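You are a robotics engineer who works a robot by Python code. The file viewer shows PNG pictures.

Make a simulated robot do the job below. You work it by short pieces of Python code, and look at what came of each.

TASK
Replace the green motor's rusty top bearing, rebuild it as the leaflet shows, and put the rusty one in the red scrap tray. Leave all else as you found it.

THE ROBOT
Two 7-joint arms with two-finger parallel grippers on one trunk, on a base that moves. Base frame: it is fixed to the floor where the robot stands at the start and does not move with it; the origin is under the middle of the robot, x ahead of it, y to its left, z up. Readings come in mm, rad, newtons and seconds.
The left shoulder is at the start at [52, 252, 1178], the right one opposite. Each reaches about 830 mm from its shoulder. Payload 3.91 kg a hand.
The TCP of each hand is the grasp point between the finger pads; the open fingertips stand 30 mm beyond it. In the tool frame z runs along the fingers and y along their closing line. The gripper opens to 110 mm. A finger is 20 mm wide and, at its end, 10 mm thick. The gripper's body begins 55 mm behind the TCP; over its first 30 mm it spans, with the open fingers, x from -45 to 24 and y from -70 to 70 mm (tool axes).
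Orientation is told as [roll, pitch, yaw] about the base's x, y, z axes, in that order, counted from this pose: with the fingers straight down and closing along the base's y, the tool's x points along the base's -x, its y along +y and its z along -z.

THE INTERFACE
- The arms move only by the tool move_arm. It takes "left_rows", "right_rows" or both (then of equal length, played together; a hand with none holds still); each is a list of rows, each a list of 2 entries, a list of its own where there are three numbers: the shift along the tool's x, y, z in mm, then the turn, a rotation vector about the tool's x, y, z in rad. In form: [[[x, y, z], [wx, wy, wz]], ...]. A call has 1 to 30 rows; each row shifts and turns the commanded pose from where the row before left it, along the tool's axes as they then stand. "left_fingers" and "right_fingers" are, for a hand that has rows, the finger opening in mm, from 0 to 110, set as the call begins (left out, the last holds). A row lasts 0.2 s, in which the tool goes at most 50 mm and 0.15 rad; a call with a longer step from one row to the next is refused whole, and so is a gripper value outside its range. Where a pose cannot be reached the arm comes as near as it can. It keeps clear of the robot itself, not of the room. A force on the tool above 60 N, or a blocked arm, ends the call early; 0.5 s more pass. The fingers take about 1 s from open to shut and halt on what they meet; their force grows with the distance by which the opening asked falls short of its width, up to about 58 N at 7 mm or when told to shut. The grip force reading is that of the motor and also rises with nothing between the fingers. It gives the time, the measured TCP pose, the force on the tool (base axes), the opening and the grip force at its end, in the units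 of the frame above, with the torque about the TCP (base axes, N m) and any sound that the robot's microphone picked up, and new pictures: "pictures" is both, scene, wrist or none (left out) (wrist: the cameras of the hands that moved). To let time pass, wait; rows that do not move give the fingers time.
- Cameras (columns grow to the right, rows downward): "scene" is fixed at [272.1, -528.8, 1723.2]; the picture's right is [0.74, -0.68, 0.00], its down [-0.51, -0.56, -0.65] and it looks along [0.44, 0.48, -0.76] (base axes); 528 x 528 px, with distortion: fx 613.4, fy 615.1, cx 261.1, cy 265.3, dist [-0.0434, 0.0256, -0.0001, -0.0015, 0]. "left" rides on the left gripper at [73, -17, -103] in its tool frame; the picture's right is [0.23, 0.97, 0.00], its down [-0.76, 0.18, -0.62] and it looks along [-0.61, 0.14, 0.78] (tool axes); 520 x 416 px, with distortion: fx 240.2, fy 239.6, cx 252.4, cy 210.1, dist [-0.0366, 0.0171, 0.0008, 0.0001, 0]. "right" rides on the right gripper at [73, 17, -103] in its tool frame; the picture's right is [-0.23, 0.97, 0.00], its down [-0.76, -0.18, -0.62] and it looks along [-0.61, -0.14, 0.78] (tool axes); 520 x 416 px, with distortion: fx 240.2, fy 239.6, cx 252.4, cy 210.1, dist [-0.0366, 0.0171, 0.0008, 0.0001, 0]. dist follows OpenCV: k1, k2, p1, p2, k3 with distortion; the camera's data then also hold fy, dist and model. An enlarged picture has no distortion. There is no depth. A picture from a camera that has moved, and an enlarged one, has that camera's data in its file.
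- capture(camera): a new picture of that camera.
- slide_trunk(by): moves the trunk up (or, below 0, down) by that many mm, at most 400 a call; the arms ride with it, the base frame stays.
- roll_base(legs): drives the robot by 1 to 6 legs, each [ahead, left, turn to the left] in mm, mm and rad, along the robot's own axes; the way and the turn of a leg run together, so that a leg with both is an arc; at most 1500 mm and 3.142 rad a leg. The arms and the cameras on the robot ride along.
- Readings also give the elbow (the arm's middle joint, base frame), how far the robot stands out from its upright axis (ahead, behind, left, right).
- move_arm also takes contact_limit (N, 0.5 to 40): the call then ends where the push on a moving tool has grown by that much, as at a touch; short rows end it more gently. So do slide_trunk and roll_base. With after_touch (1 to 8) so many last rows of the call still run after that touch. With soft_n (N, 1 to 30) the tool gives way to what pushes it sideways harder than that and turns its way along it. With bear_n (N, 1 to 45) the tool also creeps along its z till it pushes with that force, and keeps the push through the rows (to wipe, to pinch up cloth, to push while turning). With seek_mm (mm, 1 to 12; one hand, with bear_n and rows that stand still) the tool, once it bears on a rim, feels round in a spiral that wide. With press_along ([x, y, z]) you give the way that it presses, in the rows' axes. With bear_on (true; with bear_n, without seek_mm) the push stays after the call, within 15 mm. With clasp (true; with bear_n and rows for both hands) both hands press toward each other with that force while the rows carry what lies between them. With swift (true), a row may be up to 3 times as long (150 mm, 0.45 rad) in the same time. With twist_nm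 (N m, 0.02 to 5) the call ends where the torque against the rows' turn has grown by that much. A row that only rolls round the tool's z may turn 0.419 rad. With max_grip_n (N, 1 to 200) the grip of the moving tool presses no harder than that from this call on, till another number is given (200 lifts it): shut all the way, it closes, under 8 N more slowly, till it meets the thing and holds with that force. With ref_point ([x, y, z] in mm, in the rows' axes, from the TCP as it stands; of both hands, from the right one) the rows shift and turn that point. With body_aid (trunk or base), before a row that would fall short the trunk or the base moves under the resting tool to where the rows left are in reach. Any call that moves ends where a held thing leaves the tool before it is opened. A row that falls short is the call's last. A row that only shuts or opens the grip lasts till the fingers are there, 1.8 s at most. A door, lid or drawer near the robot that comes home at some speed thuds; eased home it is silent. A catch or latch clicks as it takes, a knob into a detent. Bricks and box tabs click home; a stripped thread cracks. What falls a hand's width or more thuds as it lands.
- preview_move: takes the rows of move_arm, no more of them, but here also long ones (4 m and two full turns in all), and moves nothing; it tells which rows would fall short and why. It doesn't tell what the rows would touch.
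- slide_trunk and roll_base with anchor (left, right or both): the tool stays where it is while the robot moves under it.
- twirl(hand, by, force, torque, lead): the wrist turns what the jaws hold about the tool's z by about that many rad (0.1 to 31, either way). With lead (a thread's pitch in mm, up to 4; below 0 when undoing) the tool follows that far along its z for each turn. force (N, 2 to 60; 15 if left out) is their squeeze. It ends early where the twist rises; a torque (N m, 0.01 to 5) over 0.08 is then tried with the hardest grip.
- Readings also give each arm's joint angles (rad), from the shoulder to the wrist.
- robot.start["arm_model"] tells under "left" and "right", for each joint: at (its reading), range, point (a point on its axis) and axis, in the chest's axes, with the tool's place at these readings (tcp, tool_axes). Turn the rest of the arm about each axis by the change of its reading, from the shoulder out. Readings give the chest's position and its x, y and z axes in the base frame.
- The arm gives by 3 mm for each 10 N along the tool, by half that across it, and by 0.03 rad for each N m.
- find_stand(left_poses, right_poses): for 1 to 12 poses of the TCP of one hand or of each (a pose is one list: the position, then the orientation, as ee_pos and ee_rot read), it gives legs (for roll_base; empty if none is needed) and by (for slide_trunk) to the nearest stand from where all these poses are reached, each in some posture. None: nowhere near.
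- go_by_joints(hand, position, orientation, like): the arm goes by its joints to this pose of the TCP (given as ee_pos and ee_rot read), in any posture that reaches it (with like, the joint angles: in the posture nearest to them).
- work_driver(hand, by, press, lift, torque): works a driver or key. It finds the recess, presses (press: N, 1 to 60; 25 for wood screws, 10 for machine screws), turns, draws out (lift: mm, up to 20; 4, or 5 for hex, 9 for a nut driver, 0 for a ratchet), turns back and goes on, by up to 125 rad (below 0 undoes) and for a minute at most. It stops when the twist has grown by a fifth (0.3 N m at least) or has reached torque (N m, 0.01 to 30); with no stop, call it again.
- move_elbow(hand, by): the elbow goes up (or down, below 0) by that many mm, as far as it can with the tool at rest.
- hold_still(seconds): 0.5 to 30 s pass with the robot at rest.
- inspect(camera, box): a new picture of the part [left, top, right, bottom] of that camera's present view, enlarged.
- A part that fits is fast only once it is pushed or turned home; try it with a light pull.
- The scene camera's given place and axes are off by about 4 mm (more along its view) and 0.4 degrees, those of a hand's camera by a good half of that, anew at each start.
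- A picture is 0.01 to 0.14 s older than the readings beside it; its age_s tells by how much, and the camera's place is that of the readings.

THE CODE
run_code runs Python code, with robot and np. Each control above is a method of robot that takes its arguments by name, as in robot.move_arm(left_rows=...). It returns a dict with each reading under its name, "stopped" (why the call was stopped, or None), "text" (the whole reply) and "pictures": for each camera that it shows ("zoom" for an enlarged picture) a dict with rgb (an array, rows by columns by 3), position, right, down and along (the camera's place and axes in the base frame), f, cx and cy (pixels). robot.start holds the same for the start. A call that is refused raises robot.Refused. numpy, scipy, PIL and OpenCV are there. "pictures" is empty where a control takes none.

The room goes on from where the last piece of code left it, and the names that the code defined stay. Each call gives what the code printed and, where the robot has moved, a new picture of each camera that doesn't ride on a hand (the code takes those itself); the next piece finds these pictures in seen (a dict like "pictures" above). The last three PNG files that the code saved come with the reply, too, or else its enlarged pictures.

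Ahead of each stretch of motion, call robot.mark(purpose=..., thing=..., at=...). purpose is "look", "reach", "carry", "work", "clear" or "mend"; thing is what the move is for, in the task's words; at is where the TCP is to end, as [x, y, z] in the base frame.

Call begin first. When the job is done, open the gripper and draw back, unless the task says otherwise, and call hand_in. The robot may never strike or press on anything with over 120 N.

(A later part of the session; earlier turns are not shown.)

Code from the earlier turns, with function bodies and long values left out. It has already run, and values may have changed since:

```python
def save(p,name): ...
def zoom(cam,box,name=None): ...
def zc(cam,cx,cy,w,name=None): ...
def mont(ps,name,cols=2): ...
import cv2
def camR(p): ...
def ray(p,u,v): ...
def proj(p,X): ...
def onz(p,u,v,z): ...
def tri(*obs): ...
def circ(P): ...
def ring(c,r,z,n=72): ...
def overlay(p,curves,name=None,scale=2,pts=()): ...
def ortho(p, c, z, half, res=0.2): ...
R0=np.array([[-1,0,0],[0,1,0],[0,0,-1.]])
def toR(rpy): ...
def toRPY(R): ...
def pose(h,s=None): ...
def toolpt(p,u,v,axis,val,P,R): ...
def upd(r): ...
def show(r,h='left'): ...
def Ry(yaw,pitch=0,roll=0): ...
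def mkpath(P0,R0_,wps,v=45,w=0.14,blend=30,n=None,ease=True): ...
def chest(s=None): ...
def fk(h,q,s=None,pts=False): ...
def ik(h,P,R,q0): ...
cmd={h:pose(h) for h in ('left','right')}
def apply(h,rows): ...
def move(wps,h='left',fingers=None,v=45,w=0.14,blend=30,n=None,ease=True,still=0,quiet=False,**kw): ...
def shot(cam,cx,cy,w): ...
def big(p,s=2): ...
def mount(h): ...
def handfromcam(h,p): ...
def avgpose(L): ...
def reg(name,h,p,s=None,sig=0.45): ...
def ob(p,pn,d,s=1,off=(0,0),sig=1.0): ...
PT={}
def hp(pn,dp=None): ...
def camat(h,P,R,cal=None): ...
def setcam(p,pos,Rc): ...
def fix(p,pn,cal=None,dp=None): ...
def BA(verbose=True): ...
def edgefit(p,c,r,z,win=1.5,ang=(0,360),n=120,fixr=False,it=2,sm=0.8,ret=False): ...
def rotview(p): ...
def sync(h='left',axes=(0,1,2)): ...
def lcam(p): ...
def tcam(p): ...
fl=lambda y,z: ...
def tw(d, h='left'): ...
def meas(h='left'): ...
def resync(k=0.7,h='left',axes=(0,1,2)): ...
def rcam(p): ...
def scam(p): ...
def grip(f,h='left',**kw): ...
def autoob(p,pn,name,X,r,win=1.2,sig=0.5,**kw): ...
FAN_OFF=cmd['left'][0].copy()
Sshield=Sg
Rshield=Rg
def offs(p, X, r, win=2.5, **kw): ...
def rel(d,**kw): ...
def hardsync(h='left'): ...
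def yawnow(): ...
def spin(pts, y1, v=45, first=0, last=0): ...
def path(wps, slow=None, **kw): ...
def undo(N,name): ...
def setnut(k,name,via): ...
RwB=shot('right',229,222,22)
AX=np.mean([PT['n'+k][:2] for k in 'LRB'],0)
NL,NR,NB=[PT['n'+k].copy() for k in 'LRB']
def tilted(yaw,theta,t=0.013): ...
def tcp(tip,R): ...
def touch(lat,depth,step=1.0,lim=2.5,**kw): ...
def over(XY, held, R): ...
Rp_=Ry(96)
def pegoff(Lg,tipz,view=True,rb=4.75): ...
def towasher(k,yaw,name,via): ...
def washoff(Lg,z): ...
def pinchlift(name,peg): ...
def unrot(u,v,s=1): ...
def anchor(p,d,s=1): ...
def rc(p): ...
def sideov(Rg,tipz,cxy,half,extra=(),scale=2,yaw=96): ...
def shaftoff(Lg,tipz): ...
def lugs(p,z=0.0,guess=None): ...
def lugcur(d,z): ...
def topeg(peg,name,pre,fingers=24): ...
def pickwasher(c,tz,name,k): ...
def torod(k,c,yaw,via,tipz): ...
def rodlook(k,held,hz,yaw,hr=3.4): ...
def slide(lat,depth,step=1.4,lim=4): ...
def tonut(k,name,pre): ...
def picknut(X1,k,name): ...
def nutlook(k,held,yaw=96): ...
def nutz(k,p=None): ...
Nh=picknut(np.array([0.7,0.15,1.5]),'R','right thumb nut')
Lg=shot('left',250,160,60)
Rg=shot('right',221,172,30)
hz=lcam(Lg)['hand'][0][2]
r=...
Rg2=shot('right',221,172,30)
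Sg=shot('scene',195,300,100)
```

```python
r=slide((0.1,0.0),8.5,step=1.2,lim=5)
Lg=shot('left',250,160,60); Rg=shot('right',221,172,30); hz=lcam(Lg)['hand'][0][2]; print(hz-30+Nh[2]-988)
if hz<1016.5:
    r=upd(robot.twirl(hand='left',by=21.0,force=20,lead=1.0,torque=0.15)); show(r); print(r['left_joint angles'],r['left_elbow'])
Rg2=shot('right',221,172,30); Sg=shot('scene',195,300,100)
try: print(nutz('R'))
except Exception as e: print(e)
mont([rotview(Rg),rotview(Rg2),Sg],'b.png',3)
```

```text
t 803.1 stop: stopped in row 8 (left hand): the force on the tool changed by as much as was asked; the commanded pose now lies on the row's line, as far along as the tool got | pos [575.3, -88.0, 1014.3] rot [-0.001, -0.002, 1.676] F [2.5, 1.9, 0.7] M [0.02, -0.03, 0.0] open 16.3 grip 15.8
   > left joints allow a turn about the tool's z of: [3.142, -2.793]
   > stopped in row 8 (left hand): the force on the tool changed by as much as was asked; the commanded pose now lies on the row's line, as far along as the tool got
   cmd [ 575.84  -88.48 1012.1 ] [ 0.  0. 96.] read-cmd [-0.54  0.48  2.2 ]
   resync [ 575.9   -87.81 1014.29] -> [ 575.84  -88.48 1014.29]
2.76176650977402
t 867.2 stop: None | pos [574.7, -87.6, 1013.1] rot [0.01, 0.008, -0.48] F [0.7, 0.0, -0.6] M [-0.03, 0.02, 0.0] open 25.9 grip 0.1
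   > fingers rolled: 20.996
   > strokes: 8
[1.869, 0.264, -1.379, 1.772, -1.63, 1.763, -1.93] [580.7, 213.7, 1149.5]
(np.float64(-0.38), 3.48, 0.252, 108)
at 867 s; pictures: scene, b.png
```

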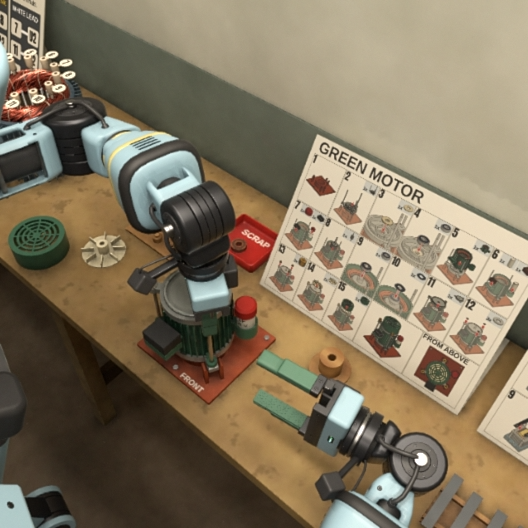

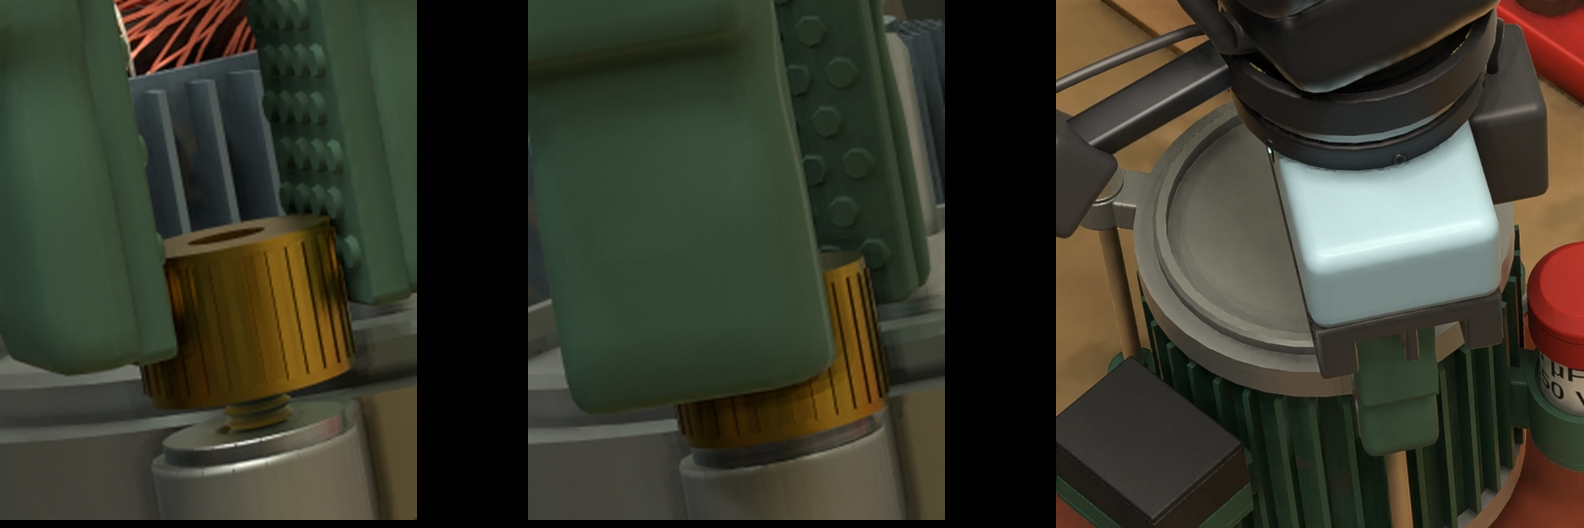

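```python
hardsync(); robot.mark(purpose='clear',thing='right thumb nut',at=[*NR[:2],1045])
p=cmd['left'][0].copy(); move([(p+[0,0,14],None)],v=7)
X1,Lg=tonut('L','left thumb nut',[(p+[0,0,44],None),([645,115,1050],Ry(75))])
print(nutz('R'),nutz('B'))
Sg=shot('scene',195,300,100); Rn=shot('right',225,190,90)
mont([Lg,Sg,rotview(Rn)],'b.png',3)
```

```text
hardsync [ 575.54  -88.18 1012.47] [  0.53   0.43 -27.48]
t 868.4 stop: None | pos [574.5, -88.3, 1025.7] rot [0.01, 0.008, -0.48] F [-0.3, -0.4, -0.1] M [0.02, -0.02, -0.03] open 25.9 grip 0.0
   > left joints allow a turn about the tool's z of: [1.047, -4.887]
   cmd [ 575.54  -88.18 1026.47] [  0.53   0.43 -27.48] read-cmd [-1.04 -0.12 -0.77]
t 873.6 stop: None | pos [650.5, 129.4, 860.1] rot [0.0, 0.003, 1.675] F [-0.7, -0.2, -0.1] M [-0.03, -0.02, -0.02] open 30.0 grip 0.1
   > left joints allow a turn about the tool's z of: [2.793, -3.316]
   cmd [651.09 128.04 861.  ] [ 0.  0. 96.] read-cmd [-0.59  1.36 -0.9 ] elbow [519.7, 402.2, 1108.7] rows 25
   expect [-0.38 -0.47  1.67] seen [-1.81 -0.27  1.67] r 9.03 by size [-2.05 -0.32  2.11] 0.069 117 hand [650.57 128.46 860.33] [ 0.    0.18 96.05]
(np.float64(0.63), 3.35, 0.028, 113) (np.float64(-0.06), 3.36, 0.006, 100)
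at 874 s; pictures: scene, b.png
```

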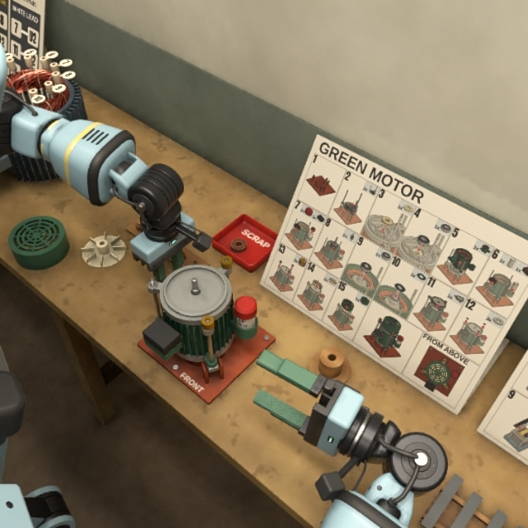

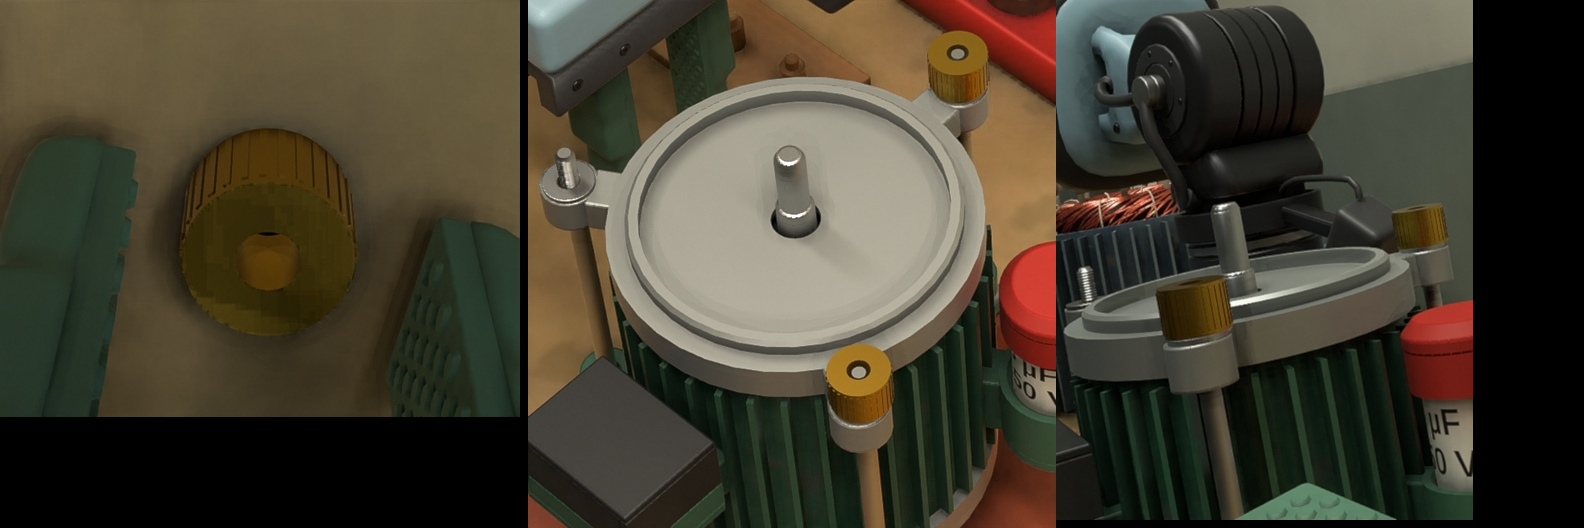

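```python
Nh=picknut(np.array([-1.6,-0.25,1.8]),'L','left thumb nut')
torod('L',Nh,96,[635,110,1045],1002.5-Nh[2])
t,tz,lc=nutlook('L',Nh)
```

```text
t 874.9 stop: None | pos [651.2, 127.7, 855.5] rot [0.0, 0.003, 1.675] F [-0.1, -0.3, 0.5] M [-0.05, 0.01, 0.01] open 27.0 grip 0.1
   > left joints allow a turn about the tool's z of: [2.793, -3.316]
   cmd [651.34 126.86 856.  ] [ 0.  0. 96.] read-cmd [-0.14  0.84 -0.5 ]
t 876.0 stop: None | pos [651.1, 127.7, 855.4] rot [0.0, 0.003, 1.675] F [-0.5, 0.8, 0.8] M [-0.03, 0.03, 0.02] open 16.0 grip 17.0
   > left joints allow a turn about the tool's z of: [2.793, -3.316]
   expect [1.82 0.35 6.21] seen [1.58 0.19 6.21] r 9.0 by size [1.58 0.19 6.21] 0.058 113 hand [651.62 126.35 855.8 ] [-0.    0.21 95.98]
t 877.1 stop: None | pos [650.4, 126.9, 869.0] rot [0.0, 0.003, 1.675] F [0.2, -0.9, 0.3] M [0.01, -0.01, 0.01] open 16.0 grip 16.6
   > left joints allow a turn about the tool's z of: [2.793, -3.316]
   cmd [651.34 126.86 870.  ] [ 0.  0. 96.] read-cmd [-0.94  0.04 -1.  ]
t 880.1 stop: None | pos [562.0, 31.4, 1025.3] rot [0.001, 0.003, 1.675] F [0.2, 0.3, 0.3] M [-0.01, 0.01, -0.02] open 16.0 grip 16.1
   > left joints allow a turn about the tool's z of: [3.142, -2.793]
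   cmd [ 562.04   31.15 1026.29] [ 0.  0. 96.] read-cmd [-0.04  0.25 -0.99] elbow [560.6, 338.9, 1181.0] rows 14
tips 995.0182720183602 [ 0.1   0.21 96.01]
expect [ 2.17  0.44 -8.01] washer (array([0.84, 1.2 ]), 7.8, 0.002, 120) nut (array([1.35, 0.2 ]), 8.84, 0.124, 105)
at 880 s; pictures: scene, c.png
```

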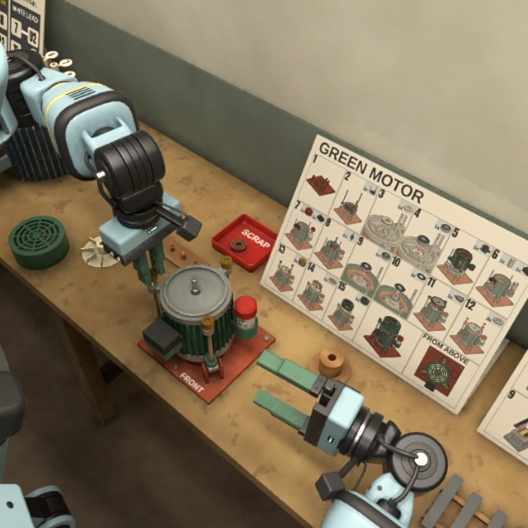

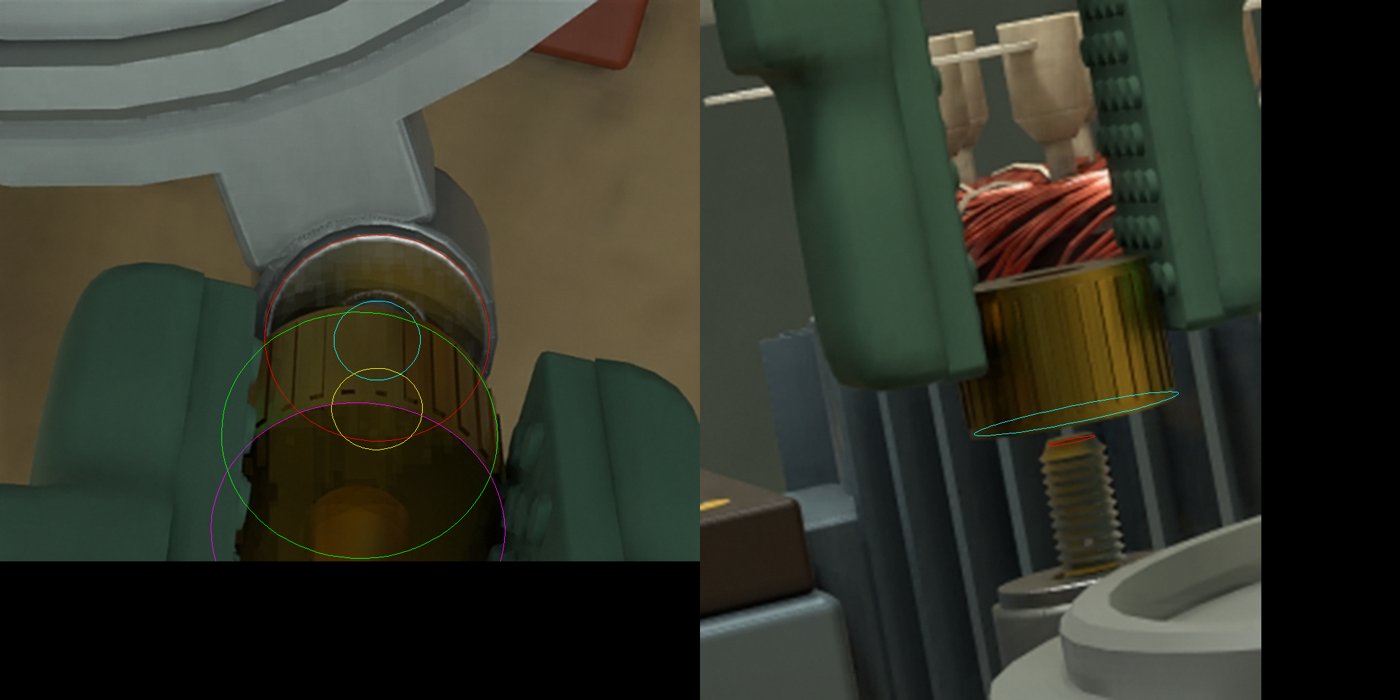

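```python
robot.mark(purpose='work',thing='left thumb nut',at=[*NL[:2],1011])
r=slide((-0.45,0.35),13.5,step=1.2,lim=6)
Lg=shot('left',250,160,60); Rg=shot('right',224,146,26); hz=lcam(Lg)['hand'][0][2]; print(hz-30+Nh[2]-988)
mont([Lg,rotview(Rg)],'b.png',2)
```

```text
t 883.1 stop: stopped in row 12 (left hand): the force on the tool changed by as much as was asked; the commanded pose now lies on the row's line, as far along as the tool got | pos [561.6, 30.9, 1016.3] rot [0.0, 0.003, 1.675] F [0.5, 0.1, -0.3] M [0.05, -0.01, 0.02] open 16.0 grip 16.8
   > left joints allow a turn about the tool's z of: [3.142, -2.793]
   > stopped in row 12 (left hand): the force on the tool changed by as much as was asked; the commanded pose now lies on the row's line, as far along as the tool got
   cmd [ 561.74   30.66 1012.79] [ 0.  0. 96.] read-cmd [-0.14  0.24  3.51]
   resync [ 561.78   30.54 1015.9 ] -> [ 561.74   30.66 1015.9 ]
4.110825328603596
at 883 s; pictures: scene, b.png
```

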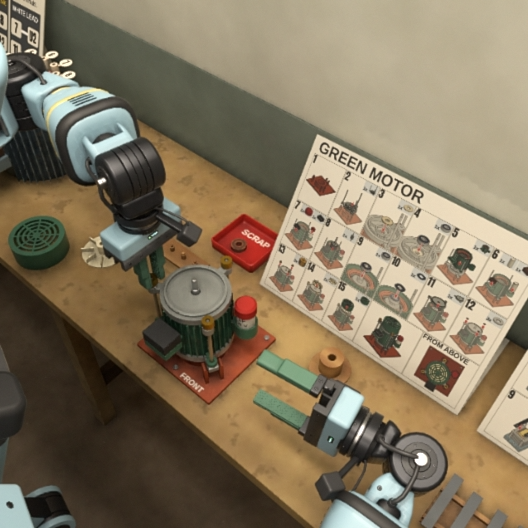

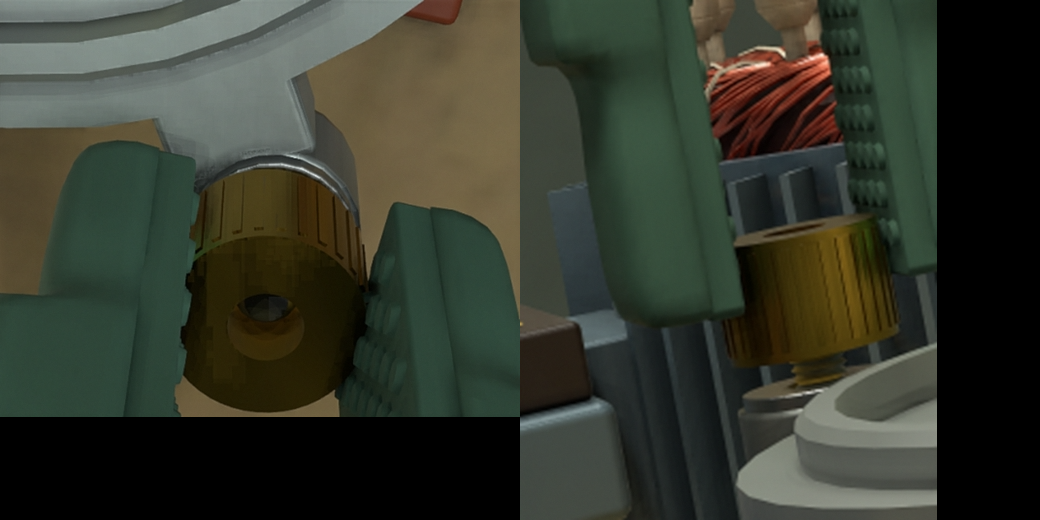

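```python
r=upd(robot.twirl(hand='left',by=21.0,force=20,lead=1.0,torque=0.15)); show(r); print(r['left_joint angles'],r['left_elbow'])
Rg=shot('right',221,146,26)
if not r['stopped']:
    r=upd(robot.twirl(hand='left',by=9.0,force=20,lead=1.0,torque=0.15)); show(r); print(r['left_joint angles'],r['left_elbow'])
Rg2=shot('right',221,146,26); Rn=shot('right',225,190,90); Sg=shot('scene',195,300,100)
mont([rotview(Rg),rotview(Rg2),rotview(Rn),Sg],'b.png',2)
```

```text
t 947.9 stop: None | pos [561.7, 33.8, 1013.5] rot [-0.003, 0.0, -0.485] F [-0.3, 0.0, 0.1] M [-0.04, -0.01, -0.03] open 26.0 grip 0.1
   > fingers rolled: 20.996
   > strokes: 8
[1.7, 0.604, -1.182, 2.119, -1.639, 1.88, -1.967] [557.8, 329.0, 1109.1]
t 977.6 stop: the twist at the wrist rose to the torque asked for | pos [561.7, 33.9, 1013.4] rot [0.008, 0.005, 2.164] F [-0.8, -1.1, 0.2] M [0.0, 0.0, 0.02] open 26.0 grip 0.1
   > fingers rolled: 4.573
   > strokes: 4
   > stopped: the twist at the wrist rose to the torque asked for
[1.606, 0.571, -1.073, 2.121, -1.684, 1.963, 0.672] [554.0, 322.8, 1089.0]
at 978 s; pictures: scene, b.png
```

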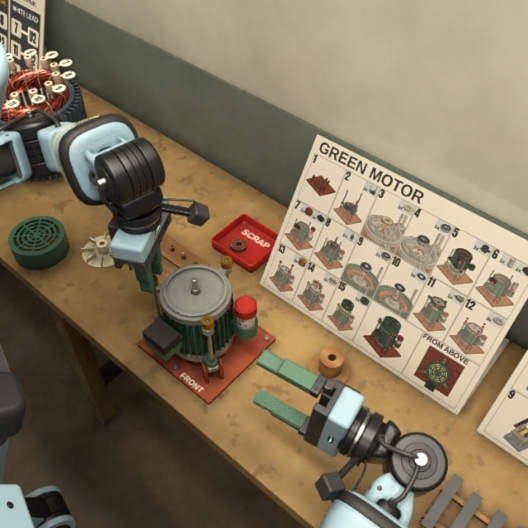

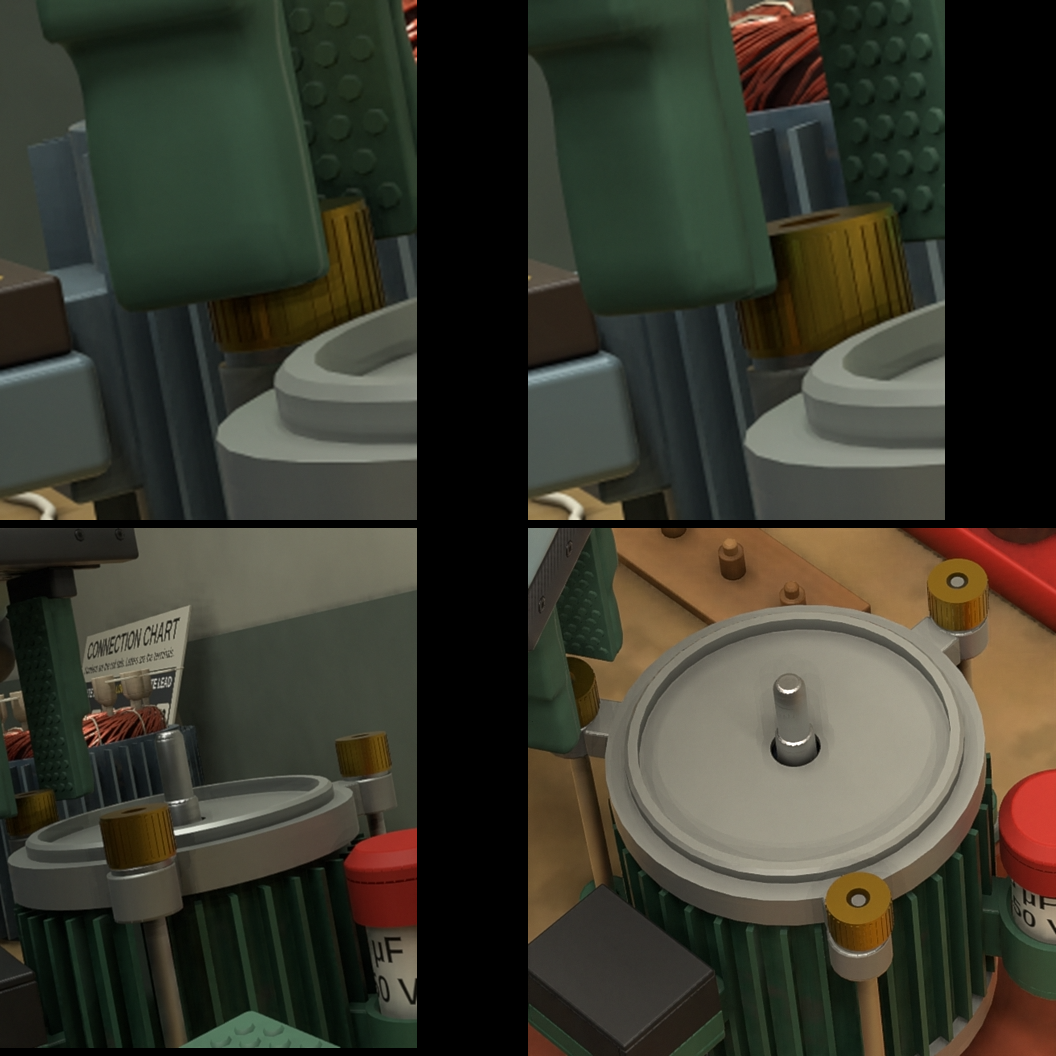

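```python
def hop(k,name,yaw):
    hardsync(); N=PT['n'+k]; p=cmd['left'][0].copy()
    robot.mark(purpose='reach',thing=name,at=[*N[:2],1011])
    move([(p+[0,0,12],None)],v=7)
    path(spin([p+[0,0,32],[*N[:2],1044],[*N[:2],1028]],yaw,last=1),slow=[*N[:2],1012.5],blend=15,fingers=30)
    Lg=shot('left',250,160,70); X1,X2=offs(Lg,N+[0,0,0.3],9,win=2.0,it=3); return X1,Lg
X1,Lg=hop('R','right thumb nut',170)
save(Lg,'b.png')
```

```text
hardsync [ 562.01   32.97 1012.83] [  0.47   0.37 123.99]
t 978.9 stop: None | pos [561.8, 32.5, 1024.1] rot [0.008, 0.007, 2.164] F [0.2, -0.4, 0.2] M [0.01, 0.03, -0.04] open 26.0 grip 0.0
   > left joints allow a turn about the tool's z of: [3.665, -2.269]
   cmd [ 562.01   32.97 1024.83] [  0.47   0.37 123.99] read-cmd [-0.21 -0.47 -0.73]
t 981.5 stop: None | pos [575.6, -87.3, 1011.4] rot [0.002, 0.001, 2.962] F [1.4, -0.2, 0.4] M [-0.02, -0.01, 0.0] open 30.1 grip 0.1
   > left joints allow a turn about the tool's z of: [4.363, -1.396]
   cmd [ 575.33  -87.33 1012.5 ] [  0.   0. 170.] read-cmd [ 0.27  0.03 -1.1 ] elbow [582.6, 217.6, 1164.2] rows 13
   expect [ 0.24 -0.33  7.5 ] seen [-0.99 -0.31  7.5 ] r 9.16 by size [-2.24 -0.58  9.69] 0.073 119 hand [ 575.49  -87.65 1010.86] [  0.11   0.08 169.75]
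at 982 s; pictures: scene, b.png
```

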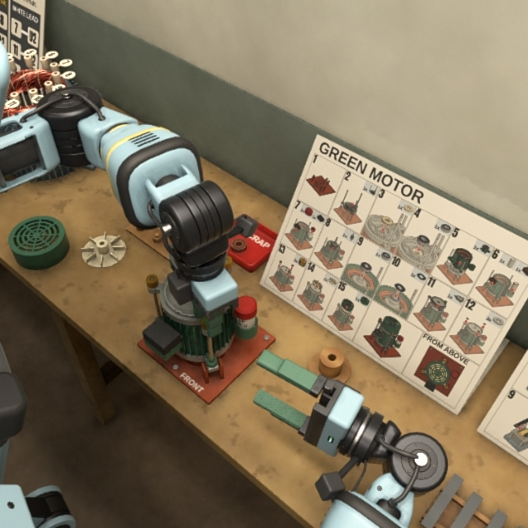

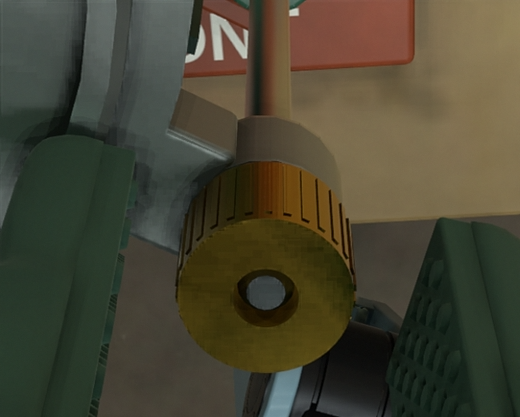

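```python
robot.mark(purpose='work',thing='right thumb nut',at=[*NR[:2],1010.5])
r=upd(robot.twirl(hand='left',by=9.0,force=20,lead=1.0,torque=0.15)); show(r); print(r['left_joint angles'],r['left_elbow'])
Rn=shot('right',225,190,90)
if r['stopped']:
    X1,Lg=hop('B','rear thumb nut',float(np.clip(yawnow() if False else 150,100,180)))
    print(nutz('L'),nutz('R'))
    mont([rotview(Rn),Lg],'b.png')
```

```text
t 1006.1 stop: the twist at the wrist rose to the torque asked for | pos [576.0, -87.1, 1011.1] rot [0.003, -0.003, 2.335] F [-0.1, -0.2, 0.4] M [0.02, 0.02, 0.0] open 28.3 grip 0.1
   > fingers rolled: 4.747
   > strokes: 4
   > stopped: the twist at the wrist rose to the torque asked for
[1.868, 0.272, -1.381, 1.777, -1.628, 1.751, 0.883] [582.2, 218.1, 1150.8]
   hardsync [ 576.4   -87.47 1010.83] [  0.15  -0.17 133.82]
t 1007.2 stop: None | pos [577.3, -87.0, 1022.4] rot [0.003, -0.001, 2.335] F [-0.6, 0.2, -0.3] M [-0.01, 0.02, -0.03] open 28.3 grip 0.2
   > left joints allow a turn about the tool's z of: [3.84, -2.094]
   cmd [ 576.4   -87.47 1022.83] [  0.15  -0.17 133.82] read-cmd [ 0.9   0.47 -0.43]
t 1009.7 stop: None | pos [670.7, -15.9, 1012.2] rot [-0.002, -0.002, 2.613] F [-0.7, -0.5, 0.0] M [0.0, -0.02, -0.01] open 30.2 grip 0.1
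   > left joints allow a turn about the tool's z of: [3.84, -2.094]
   cmd [ 672.61  -15.58 1012.5 ] [  0.   0. 150.] read-cmd [-1.91 -0.32 -0.3 ] elbow [580.0, 275.9, 1161.9] rows 11
   expect [-0.89 -0.85  6.09] seen [-2.26 -1.19  6.09] r 8.9 by size [-1.47 -1.02  4.67] 0.027 115 hand [ 671.44  -15.95 1012.15] [ -0.14  -0.15 149.78]
(np.float64(0.03), 3.36, 0.003, 97) (np.float64(0.01), 3.36, 0.001, 110)
at 1010 s; pictures: scene, b.png
```

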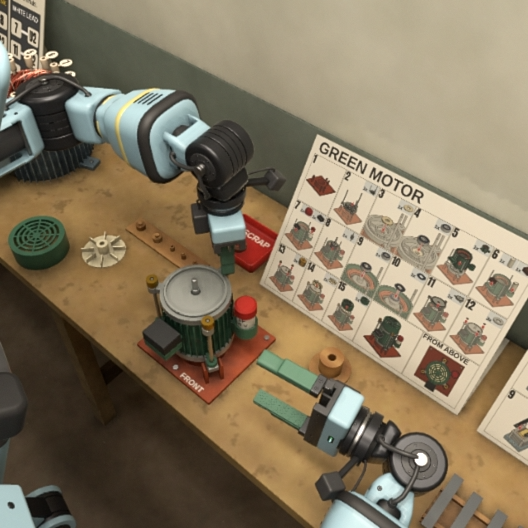

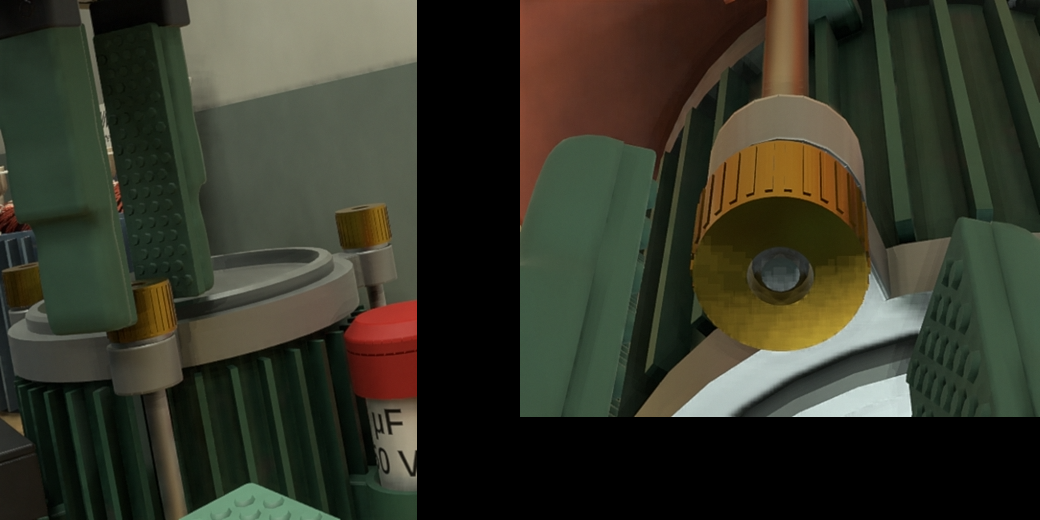

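```python
rel((-1.5,-0.7,-0.7),n=2,fingers=26)
robot.mark(purpose='work',thing='rear thumb nut',at=[*NB[:2],1011])
r=upd(robot.twirl(hand='left',by=7.0,force=20,lead=1.0,torque=0.15)); show(r); print(r['left_joint angles'],r['left_elbow'])
Rn=shot('right',225,190,90); Rg=shot('right',231,222,24)
mont([rotview(Rshield),rotview(Rn),rotview(Rg)],'b.png',3)
```

```text
t 1011.2 stop: None | pos [672.6, -14.4, 1012.1] rot [-0.002, -0.004, 2.615] F [-1.2, -0.9, 0.1] M [0.05, -0.02, 0.04] open 27.1 grip 0.1
   > left joints allow a turn about the tool's z of: [3.84, -2.094]
   cmd [ 674.26  -15.73 1011.8 ] [  0.   0. 150.] read-cmd [-1.66  1.33  0.3 ]
t 1021.3 stop: the twist at the wrist rose to the torque asked for | pos [672.7, -14.2, 1012.2] rot [-0.003, -0.003, 2.559] F [-0.2, 0.9, 0.2] M [-0.01, 0.01, -0.01] open 26.0 grip 0.1
   > fingers rolled: 0.035
   > strokes: 2
   > stopped: the twist at the wrist rose to the torque asked for
[1.913, 0.45, -1.414, 1.614, -1.614, 1.71, 0.771] [580.0, 275.9, 1161.9]
at 1021 s; pictures: scene, b.png
```

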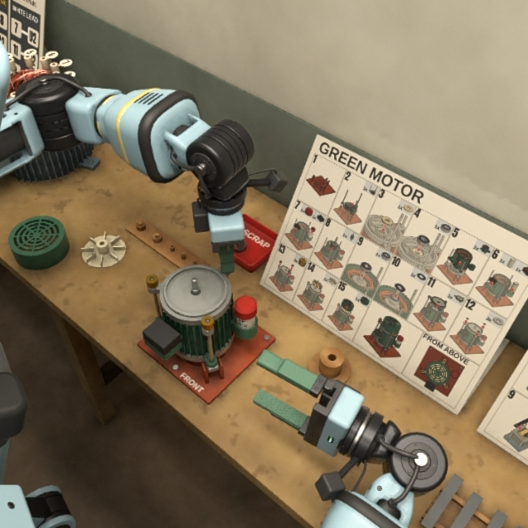

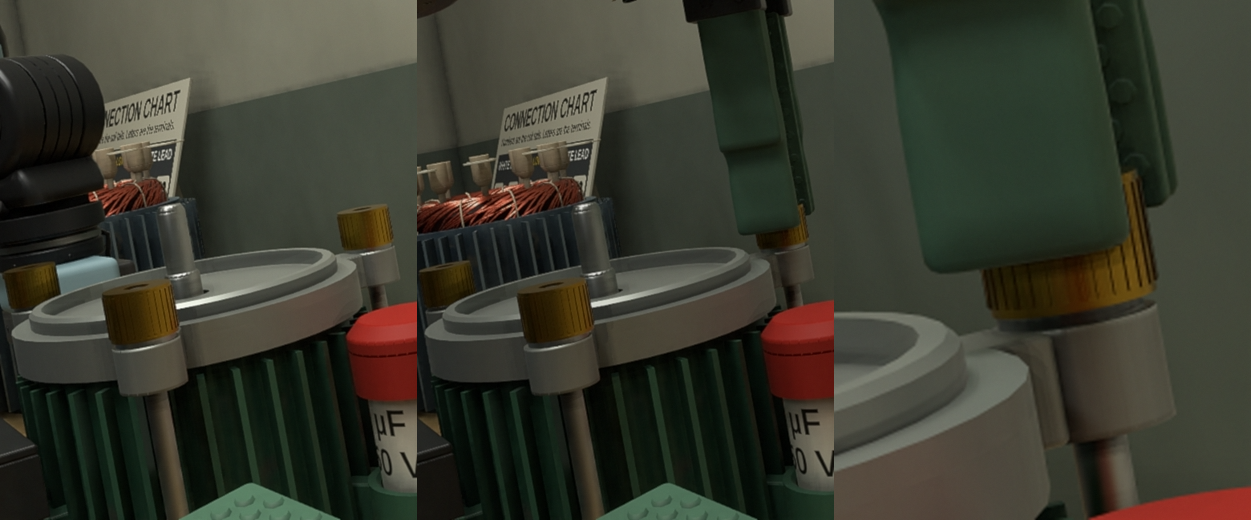

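```python
def shift(A,B,box):
    a=cv2.cvtColor(np.asarray(A['rgb']).astype('uint8'),cv2.COLOR_RGB2GRAY).astype('float32'); b=cv2.cvtColor(np.asarray(B['rgb']).astype('uint8'),cv2.COLOR_RGB2GRAY).astype('float32')
    x0,y0,x1,y1=box; W=np.array([[1,0,x0],[0,1,y0]],'float32')
    cc,W=cv2.findTransformECC(a[y0:y1,x0:x1],b,W,cv2.MOTION_TRANSLATION,(3,200,1e-6),None,3)
    return round(float(W[0,2]-x0),2),round(float(W[1,2]-y0),2),round(cc,3)
A,B=rotview(Rshield),rotview(Rn)
for n,bx in dict(cap=(345,300,415,380),fins=(150,385,300,430),rodR=(140,400,185,480),flangeL=(5,335,90,390),flangeM=(200,320,330,365),lugR=(105,350,195,400),nutR=(95,275,180,340),lugB=(362,252,405,292),nutBbottom=(345,236,400,256),nutL=(2,262,58,300),shaft=(152,198,195,230)).items():
    try: print(n,shift(A,B,bx))
    except Exception as e: print(n,'fail')
print('px per mm at axis',Rn['f']/360)
Lg=shot('left',250,165,30); C=shot('right',229,222,22)
mont([rotview(RwB),rotview(C),Lg],'b.png',3)
```

```text
cap (-2.24, -1.4, 0.995)
fins (-2.24, -1.95, 0.992)
rodR (-2.11, -2.41, 0.992)
flangeL (-3.01, -0.94, 0.984)
flangeM (-2.48, -1.47, 0.998)
lugR (-4.63, -0.99, 0.983)
nutR (-1.81, -0.87, 0.906)
lugB (0.65, 1.06, 0.28)
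nutBbottom (-1.88, 1.0, 0.667)
nutL (-4.89, -0.59, 0.768)
shaft (-2.03, -1.12, 0.966)
px per mm at axis 3.0688888888888886
at 1021 s; pictures: b.png
```

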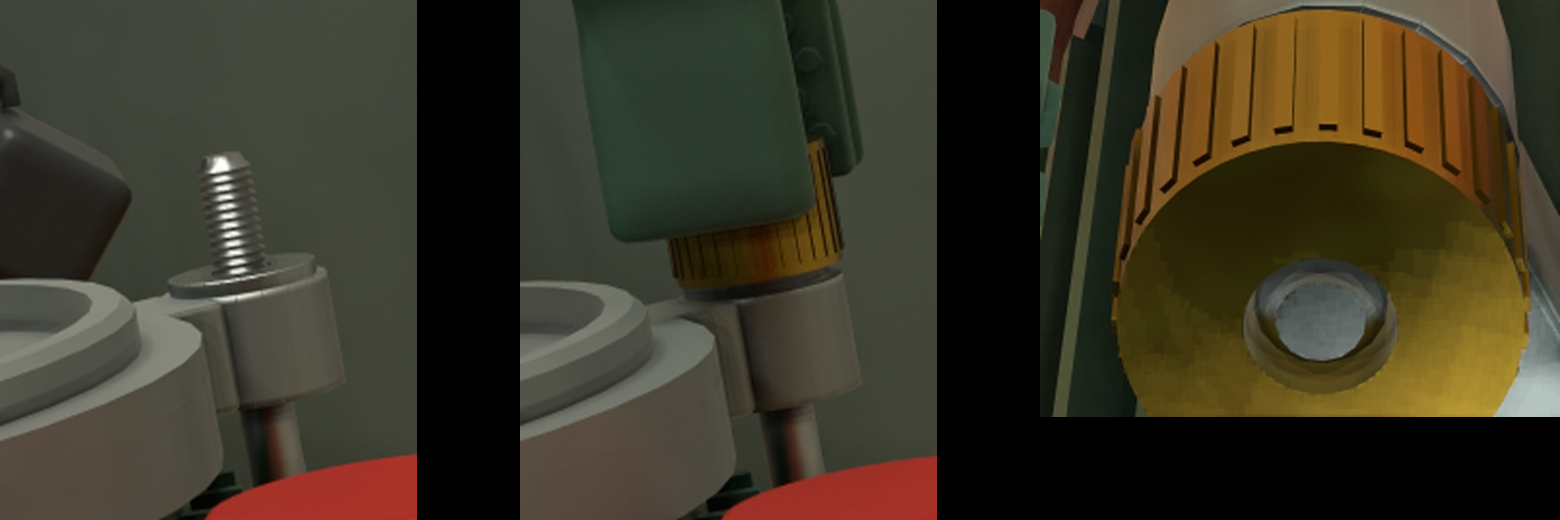

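```python
hardsync(); robot.mark(purpose='clear',thing='rear thumb nut',at=[*NB[:2],1040])
p=cmd['left'][0].copy(); move([(p+[0,0,14],None)],v=7)
robot.mark(purpose='reach',thing='fan of the green motor',at=FAN_OFF.tolist())
xy=FAN_OFF[:2]
path([(p+[0,5,42],None),([620,230,1010],Ry(105)),([*xy,945],Rp_),([*xy,892],None)],slow=[*xy,873],blend=40,fingers=34)
Lg=shot('left',250,160,130); X1,X2=offs(Lg,[*xy,843.5],11.05,win=2.5,it=3)
print([nutz(k) for k in 'LRB']); Sg=shot('scene',195,300,100); Rn=shot('right',225,190,90)
mont([Lg,Sg,rotview(Rn)],'b.png',3)
```

```text
hardsync [ 672.71  -15.42 1012.  ] [ -0.12  -0.13 146.62]
t 1022.4 stop: None | pos [672.7, -15.4, 1027.7] rot [-0.003, -0.003, 2.559] F [-0.3, 0.3, 0.1] M [0.01, 0.0, 0.04] open 26.0 grip 0.0
   > left joints allow a turn about the tool's z of: [3.665, -2.269]
   cmd [ 672.71  -15.42 1026.  ] [ -0.12  -0.13 146.62] read-cmd [-0.01  0.02  1.7 ]
t 1026.0 stop: None | pos [598.6, 283.9, 873.7] rot [-0.002, 0.002, 1.674] F [0.2, 0.2, -0.2] M [-0.01, -0.02, 0.01] open 34.3 grip 0.1
   > left joints allow a turn about the tool's z of: [2.443, -3.491]
   cmd [600.93 283.87 873.  ] [ 0.  0. 96.] read-cmd [-2.33  0.03  0.7 ] elbow [406.2, 513.0, 1133.5] rows 17
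   expect [ 0.44 -0.84 -0.02] seen [ 0.37  1.07 -0.02] r 10.98 by size [ 0.84  1.17 -0.87] 0.001 119 hand [600.09 283.41 873.52] [-0.09  0.15 95.93]
[(np.float64(0.03), 3.37, 0.004, 97), (np.float64(0.0), 3.36, 0.002, 112), (np.float64(-0.0), 3.36, 0.009, 97)]
at 1026 s; pictures: scene, b.png
```

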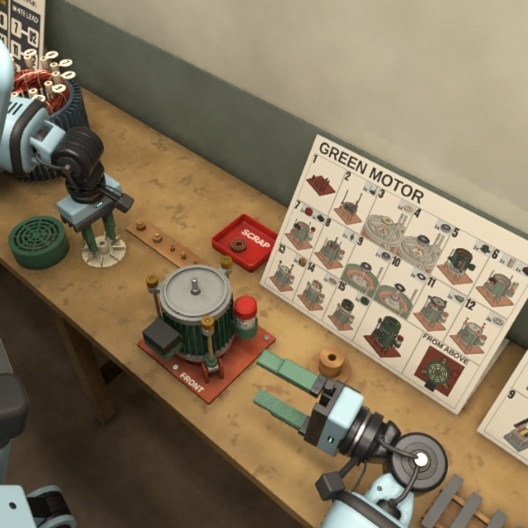

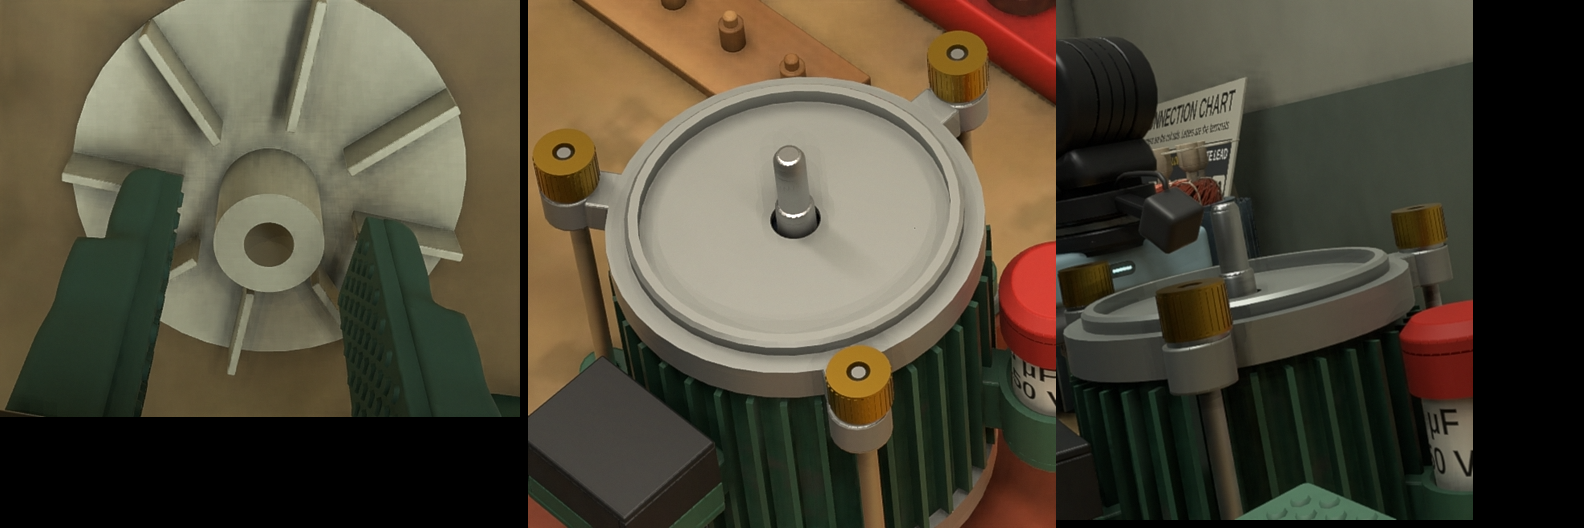

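```python
q=scam(Sg); print('shaft now',onz(q,789-528,155,1002.6),'orig',onz(scam(Sshield),790-528,155,1002.6))
rel((0.4,0.7,-9.8),v=4,fingers=30)
r=grip(0,max_grip_n=45)
Lg=shot('left',250,165,90); Fh,_=offs(Lg,[*xy,843.3],11.05,win=1.5,it=3); print(edgefit(tcam(Lg),Fh,5.2,Fh[2],0.8))
robot.mark(purpose='carry',thing='fan of the green motor',at=[*AX,1026])
p=cmd['left'][0].copy(); move([(p+[0,0,12],None)],v=6)
xy=over(AX,Fh,Rp_)
path([(p+[0,0,120],None),([602,150,1070],None),([*xy,1082],Rp_),([*xy,1065],None)],slow=[*xy,1051.5],blend=40,v=40)
Lg=shot('left',250,130,250); Rg=shot('right',240,188,64); P_,R_=lcam(Lg)['hand']; tz=P_[2]-30; t=tcam(Lg); print(P_,np.degrees(toRPY(R_)))
for k in 'RB':
    x=R0@(R_.T@(PT['n'+k]-P_))-[0,0,-30]
    try: print(k,x,edgefit(t,x,9,x[2],2,it=3))
    except Exception as e: print(k,'hidden')
mont([Lg,rotview(overlay(rc(Rg),[ring(AX,4,1002.6),ring(AX,11,tz+Fh[2]),ring(AX,43,tz+Fh[2]-24)],scale=1))],'b.png')
```

```text
shaft now [ 603.06  -23.14 1002.6 ] orig [ 603.27  -23.33 1002.6 ]
t 1027.9 stop: None | pos [599.8, 285.1, 863.9] rot [-0.002, 0.002, 1.674] F [-0.7, -0.3, 0.2] M [0.0, 0.0, -0.01] open 34.3 grip 0.0
   > left joints allow a turn about the tool's z of: [2.443, -3.491]
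   cmd [600.19 284.19 863.2 ] [ 0.  0. 96.] read-cmd [-0.39  0.91  0.7 ]
t 1029.1 stop: None | pos [598.3, 285.1, 863.1] rot [-0.002, 0.002, 1.674] F [-0.2, -0.3, 0.0] M [-0.05, -0.01, 0.01] open 20.7 grip 39.7
   > left joints allow a turn about the tool's z of: [2.443, -3.491]
   expect [-0.39 -1.83  9.91] seen [-0.46  0.03  9.91] r 10.94 by size [0.26 0.19 8.67] 0.004 118 hand [599.04 284.12 863.39] [-0.08  0.14 95.95]
(array([-0.47,  0.03]), 4.95, 0.002, 120)
t 1030.4 stop: None | pos [601.0, 285.4, 876.7] rot [0.0, 0.002, 1.674] F [0.5, -0.3, 0.0] M [0.0, 0.0, 0.0] open 20.7 grip 39.0
   > left joints allow a turn about the tool's z of: [2.443, -3.491]
   cmd [600.19 284.19 875.2 ] [ 0.  0. 96.] read-cmd [0.81 1.21 1.5 ]
t 1034.2 stop: None | pos [603.8, -21.2, 1050.7] rot [-0.002, 0.002, 1.674] F [-0.5, 0.1, -0.9] M [0.04, 0.01, -0.01] open 20.7 grip 39.8
   > left joints allow a turn about the tool's z of: [2.967, -2.793]
   cmd [ 603.19  -22.94 1051.5 ] [ 0.  0. 96.] read-cmd [ 0.61  1.74 -0.8 ] elbow [578.6, 283.2, 1192.4] rows 18
[ 604.4   -22.18 1050.04] [-0.07  0.14 95.97]
R [-61.62  35.76 -32.1 ] (array([-62.64,  34.36]), 9.07, 0.007, 120)
B [ -0.38 -68.45 -32.19] (array([ -1.36, -69.5 ]), 8.95, 0.063, 119)
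at 1034 s; pictures: scene, b.png
```

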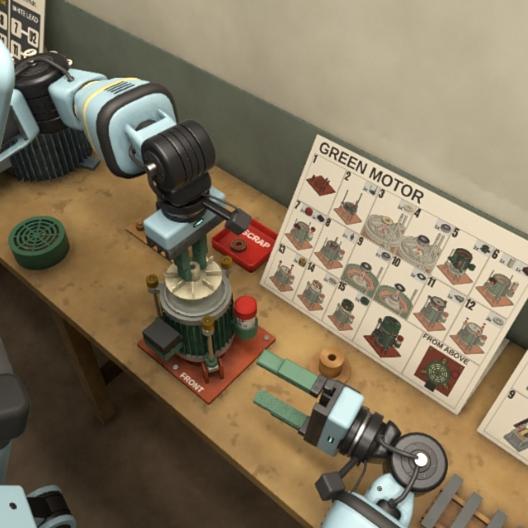

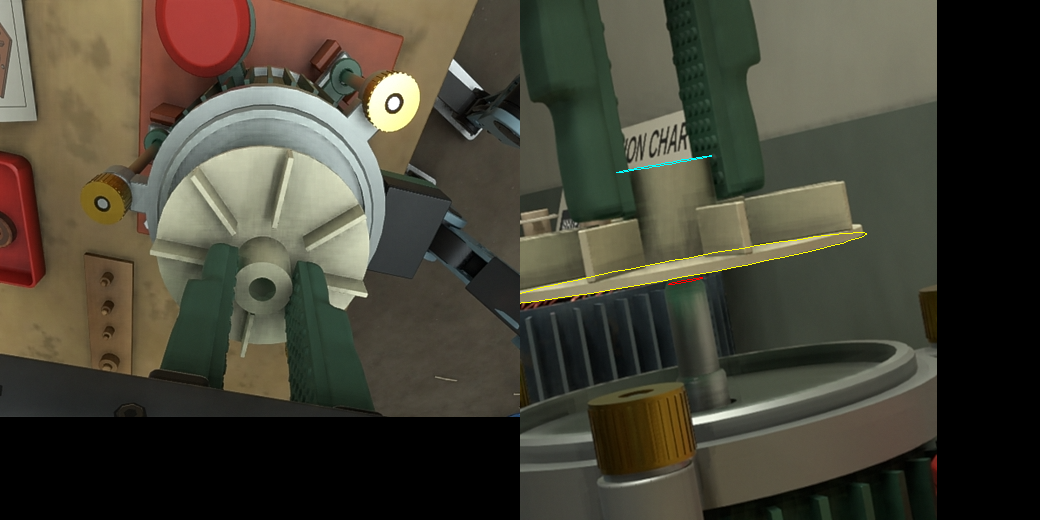

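```python
robot.mark(purpose='work',thing='fan of the green motor',at=[*AX,1025])
r=slide((-1.6,0.0),28,step=1.8,lim=7)
Lg=shot('left',255,160,120); Rg=shot('right',235,190,64); print(lcam(Lg)['hand'][0])
mont([Lg,rotview(Rg)],'b.png')
```

```text
t 1038.5 stop: stopped in row 17 (left hand): the force on the tool changed by as much as was asked; the commanded pose now lies on the row's line, as far along as the tool got | pos [603.6, -22.8, 1024.3] rot [-0.002, 0.002, 1.674] F [-0.1, 0.0, 0.0] M [0.06, -0.01, 0.02] open 20.7 grip 39.5
   > left joints allow a turn about the tool's z of: [2.967, -2.793]
   > heard: snap
   > stopped in row 17 (left hand): the force on the tool changed by as much as was asked; the commanded pose now lies on the row's line, as far along as the tool got
   cmd [ 603.36  -24.53 1023.5 ] [ 0.  0. 96.] read-cmd [0.24 1.73 0.8 ]
   resync [ 603.65  -23.66 1025.09] -> [ 603.36  -24.53 1025.09]
[ 603.65  -23.66 1025.09]
at 1038 s; pictures: scene, b.png
```

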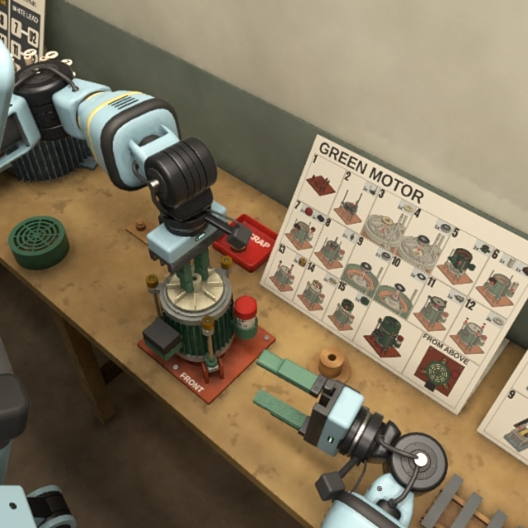

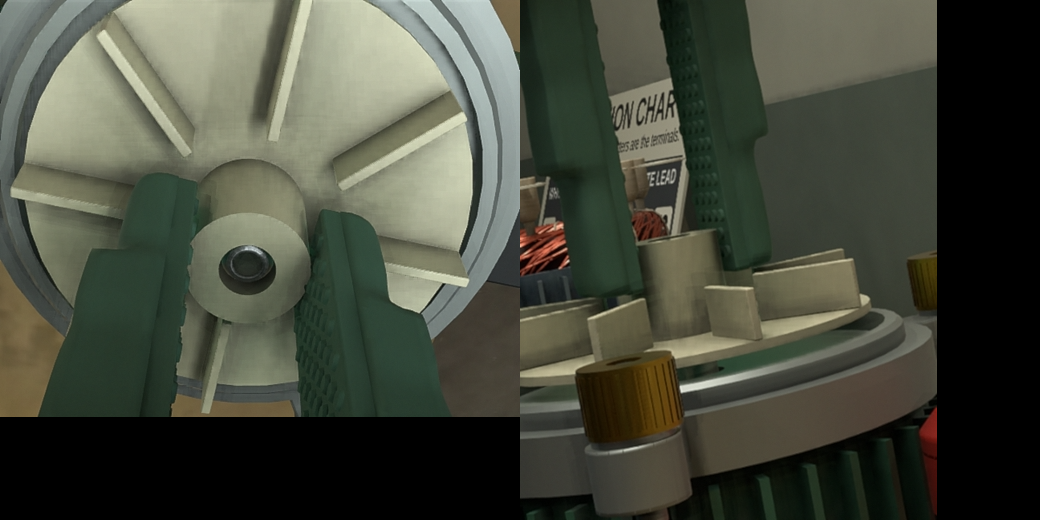

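```python
P=cmd['left'][0]
robot.mark(purpose='work',thing='fan',at=[float(P[0]),float(P[1]),float(P[2]+1.5)])
a=shot('right',245,185,130)
r=rel((0,0,1.6),v=0.6,ease=False,still=3)
print(r.get('left_mean force'))
b=shot('right',245,185,130)
mont([a,b],'b.png',2)
```

```text
t 1039.7 stop: None | pos [603.4, -23.2, 1024.3] rot [-0.004, -0.001, 1.673] F [1.7, 0.5, -6.1] M [0.09, -0.06, -0.01] open 20.7 grip 39.3
   > left joints allow a turn about the tool's z of: [3.142, -2.793]
   cmd [ 603.36  -24.53 1026.69] [ 0.  0. 96.] read-cmd [ 0.04  1.33 -2.39]
[0.46, 1.38, -5.65]
at 1040 s; pictures: scene, b.png
```

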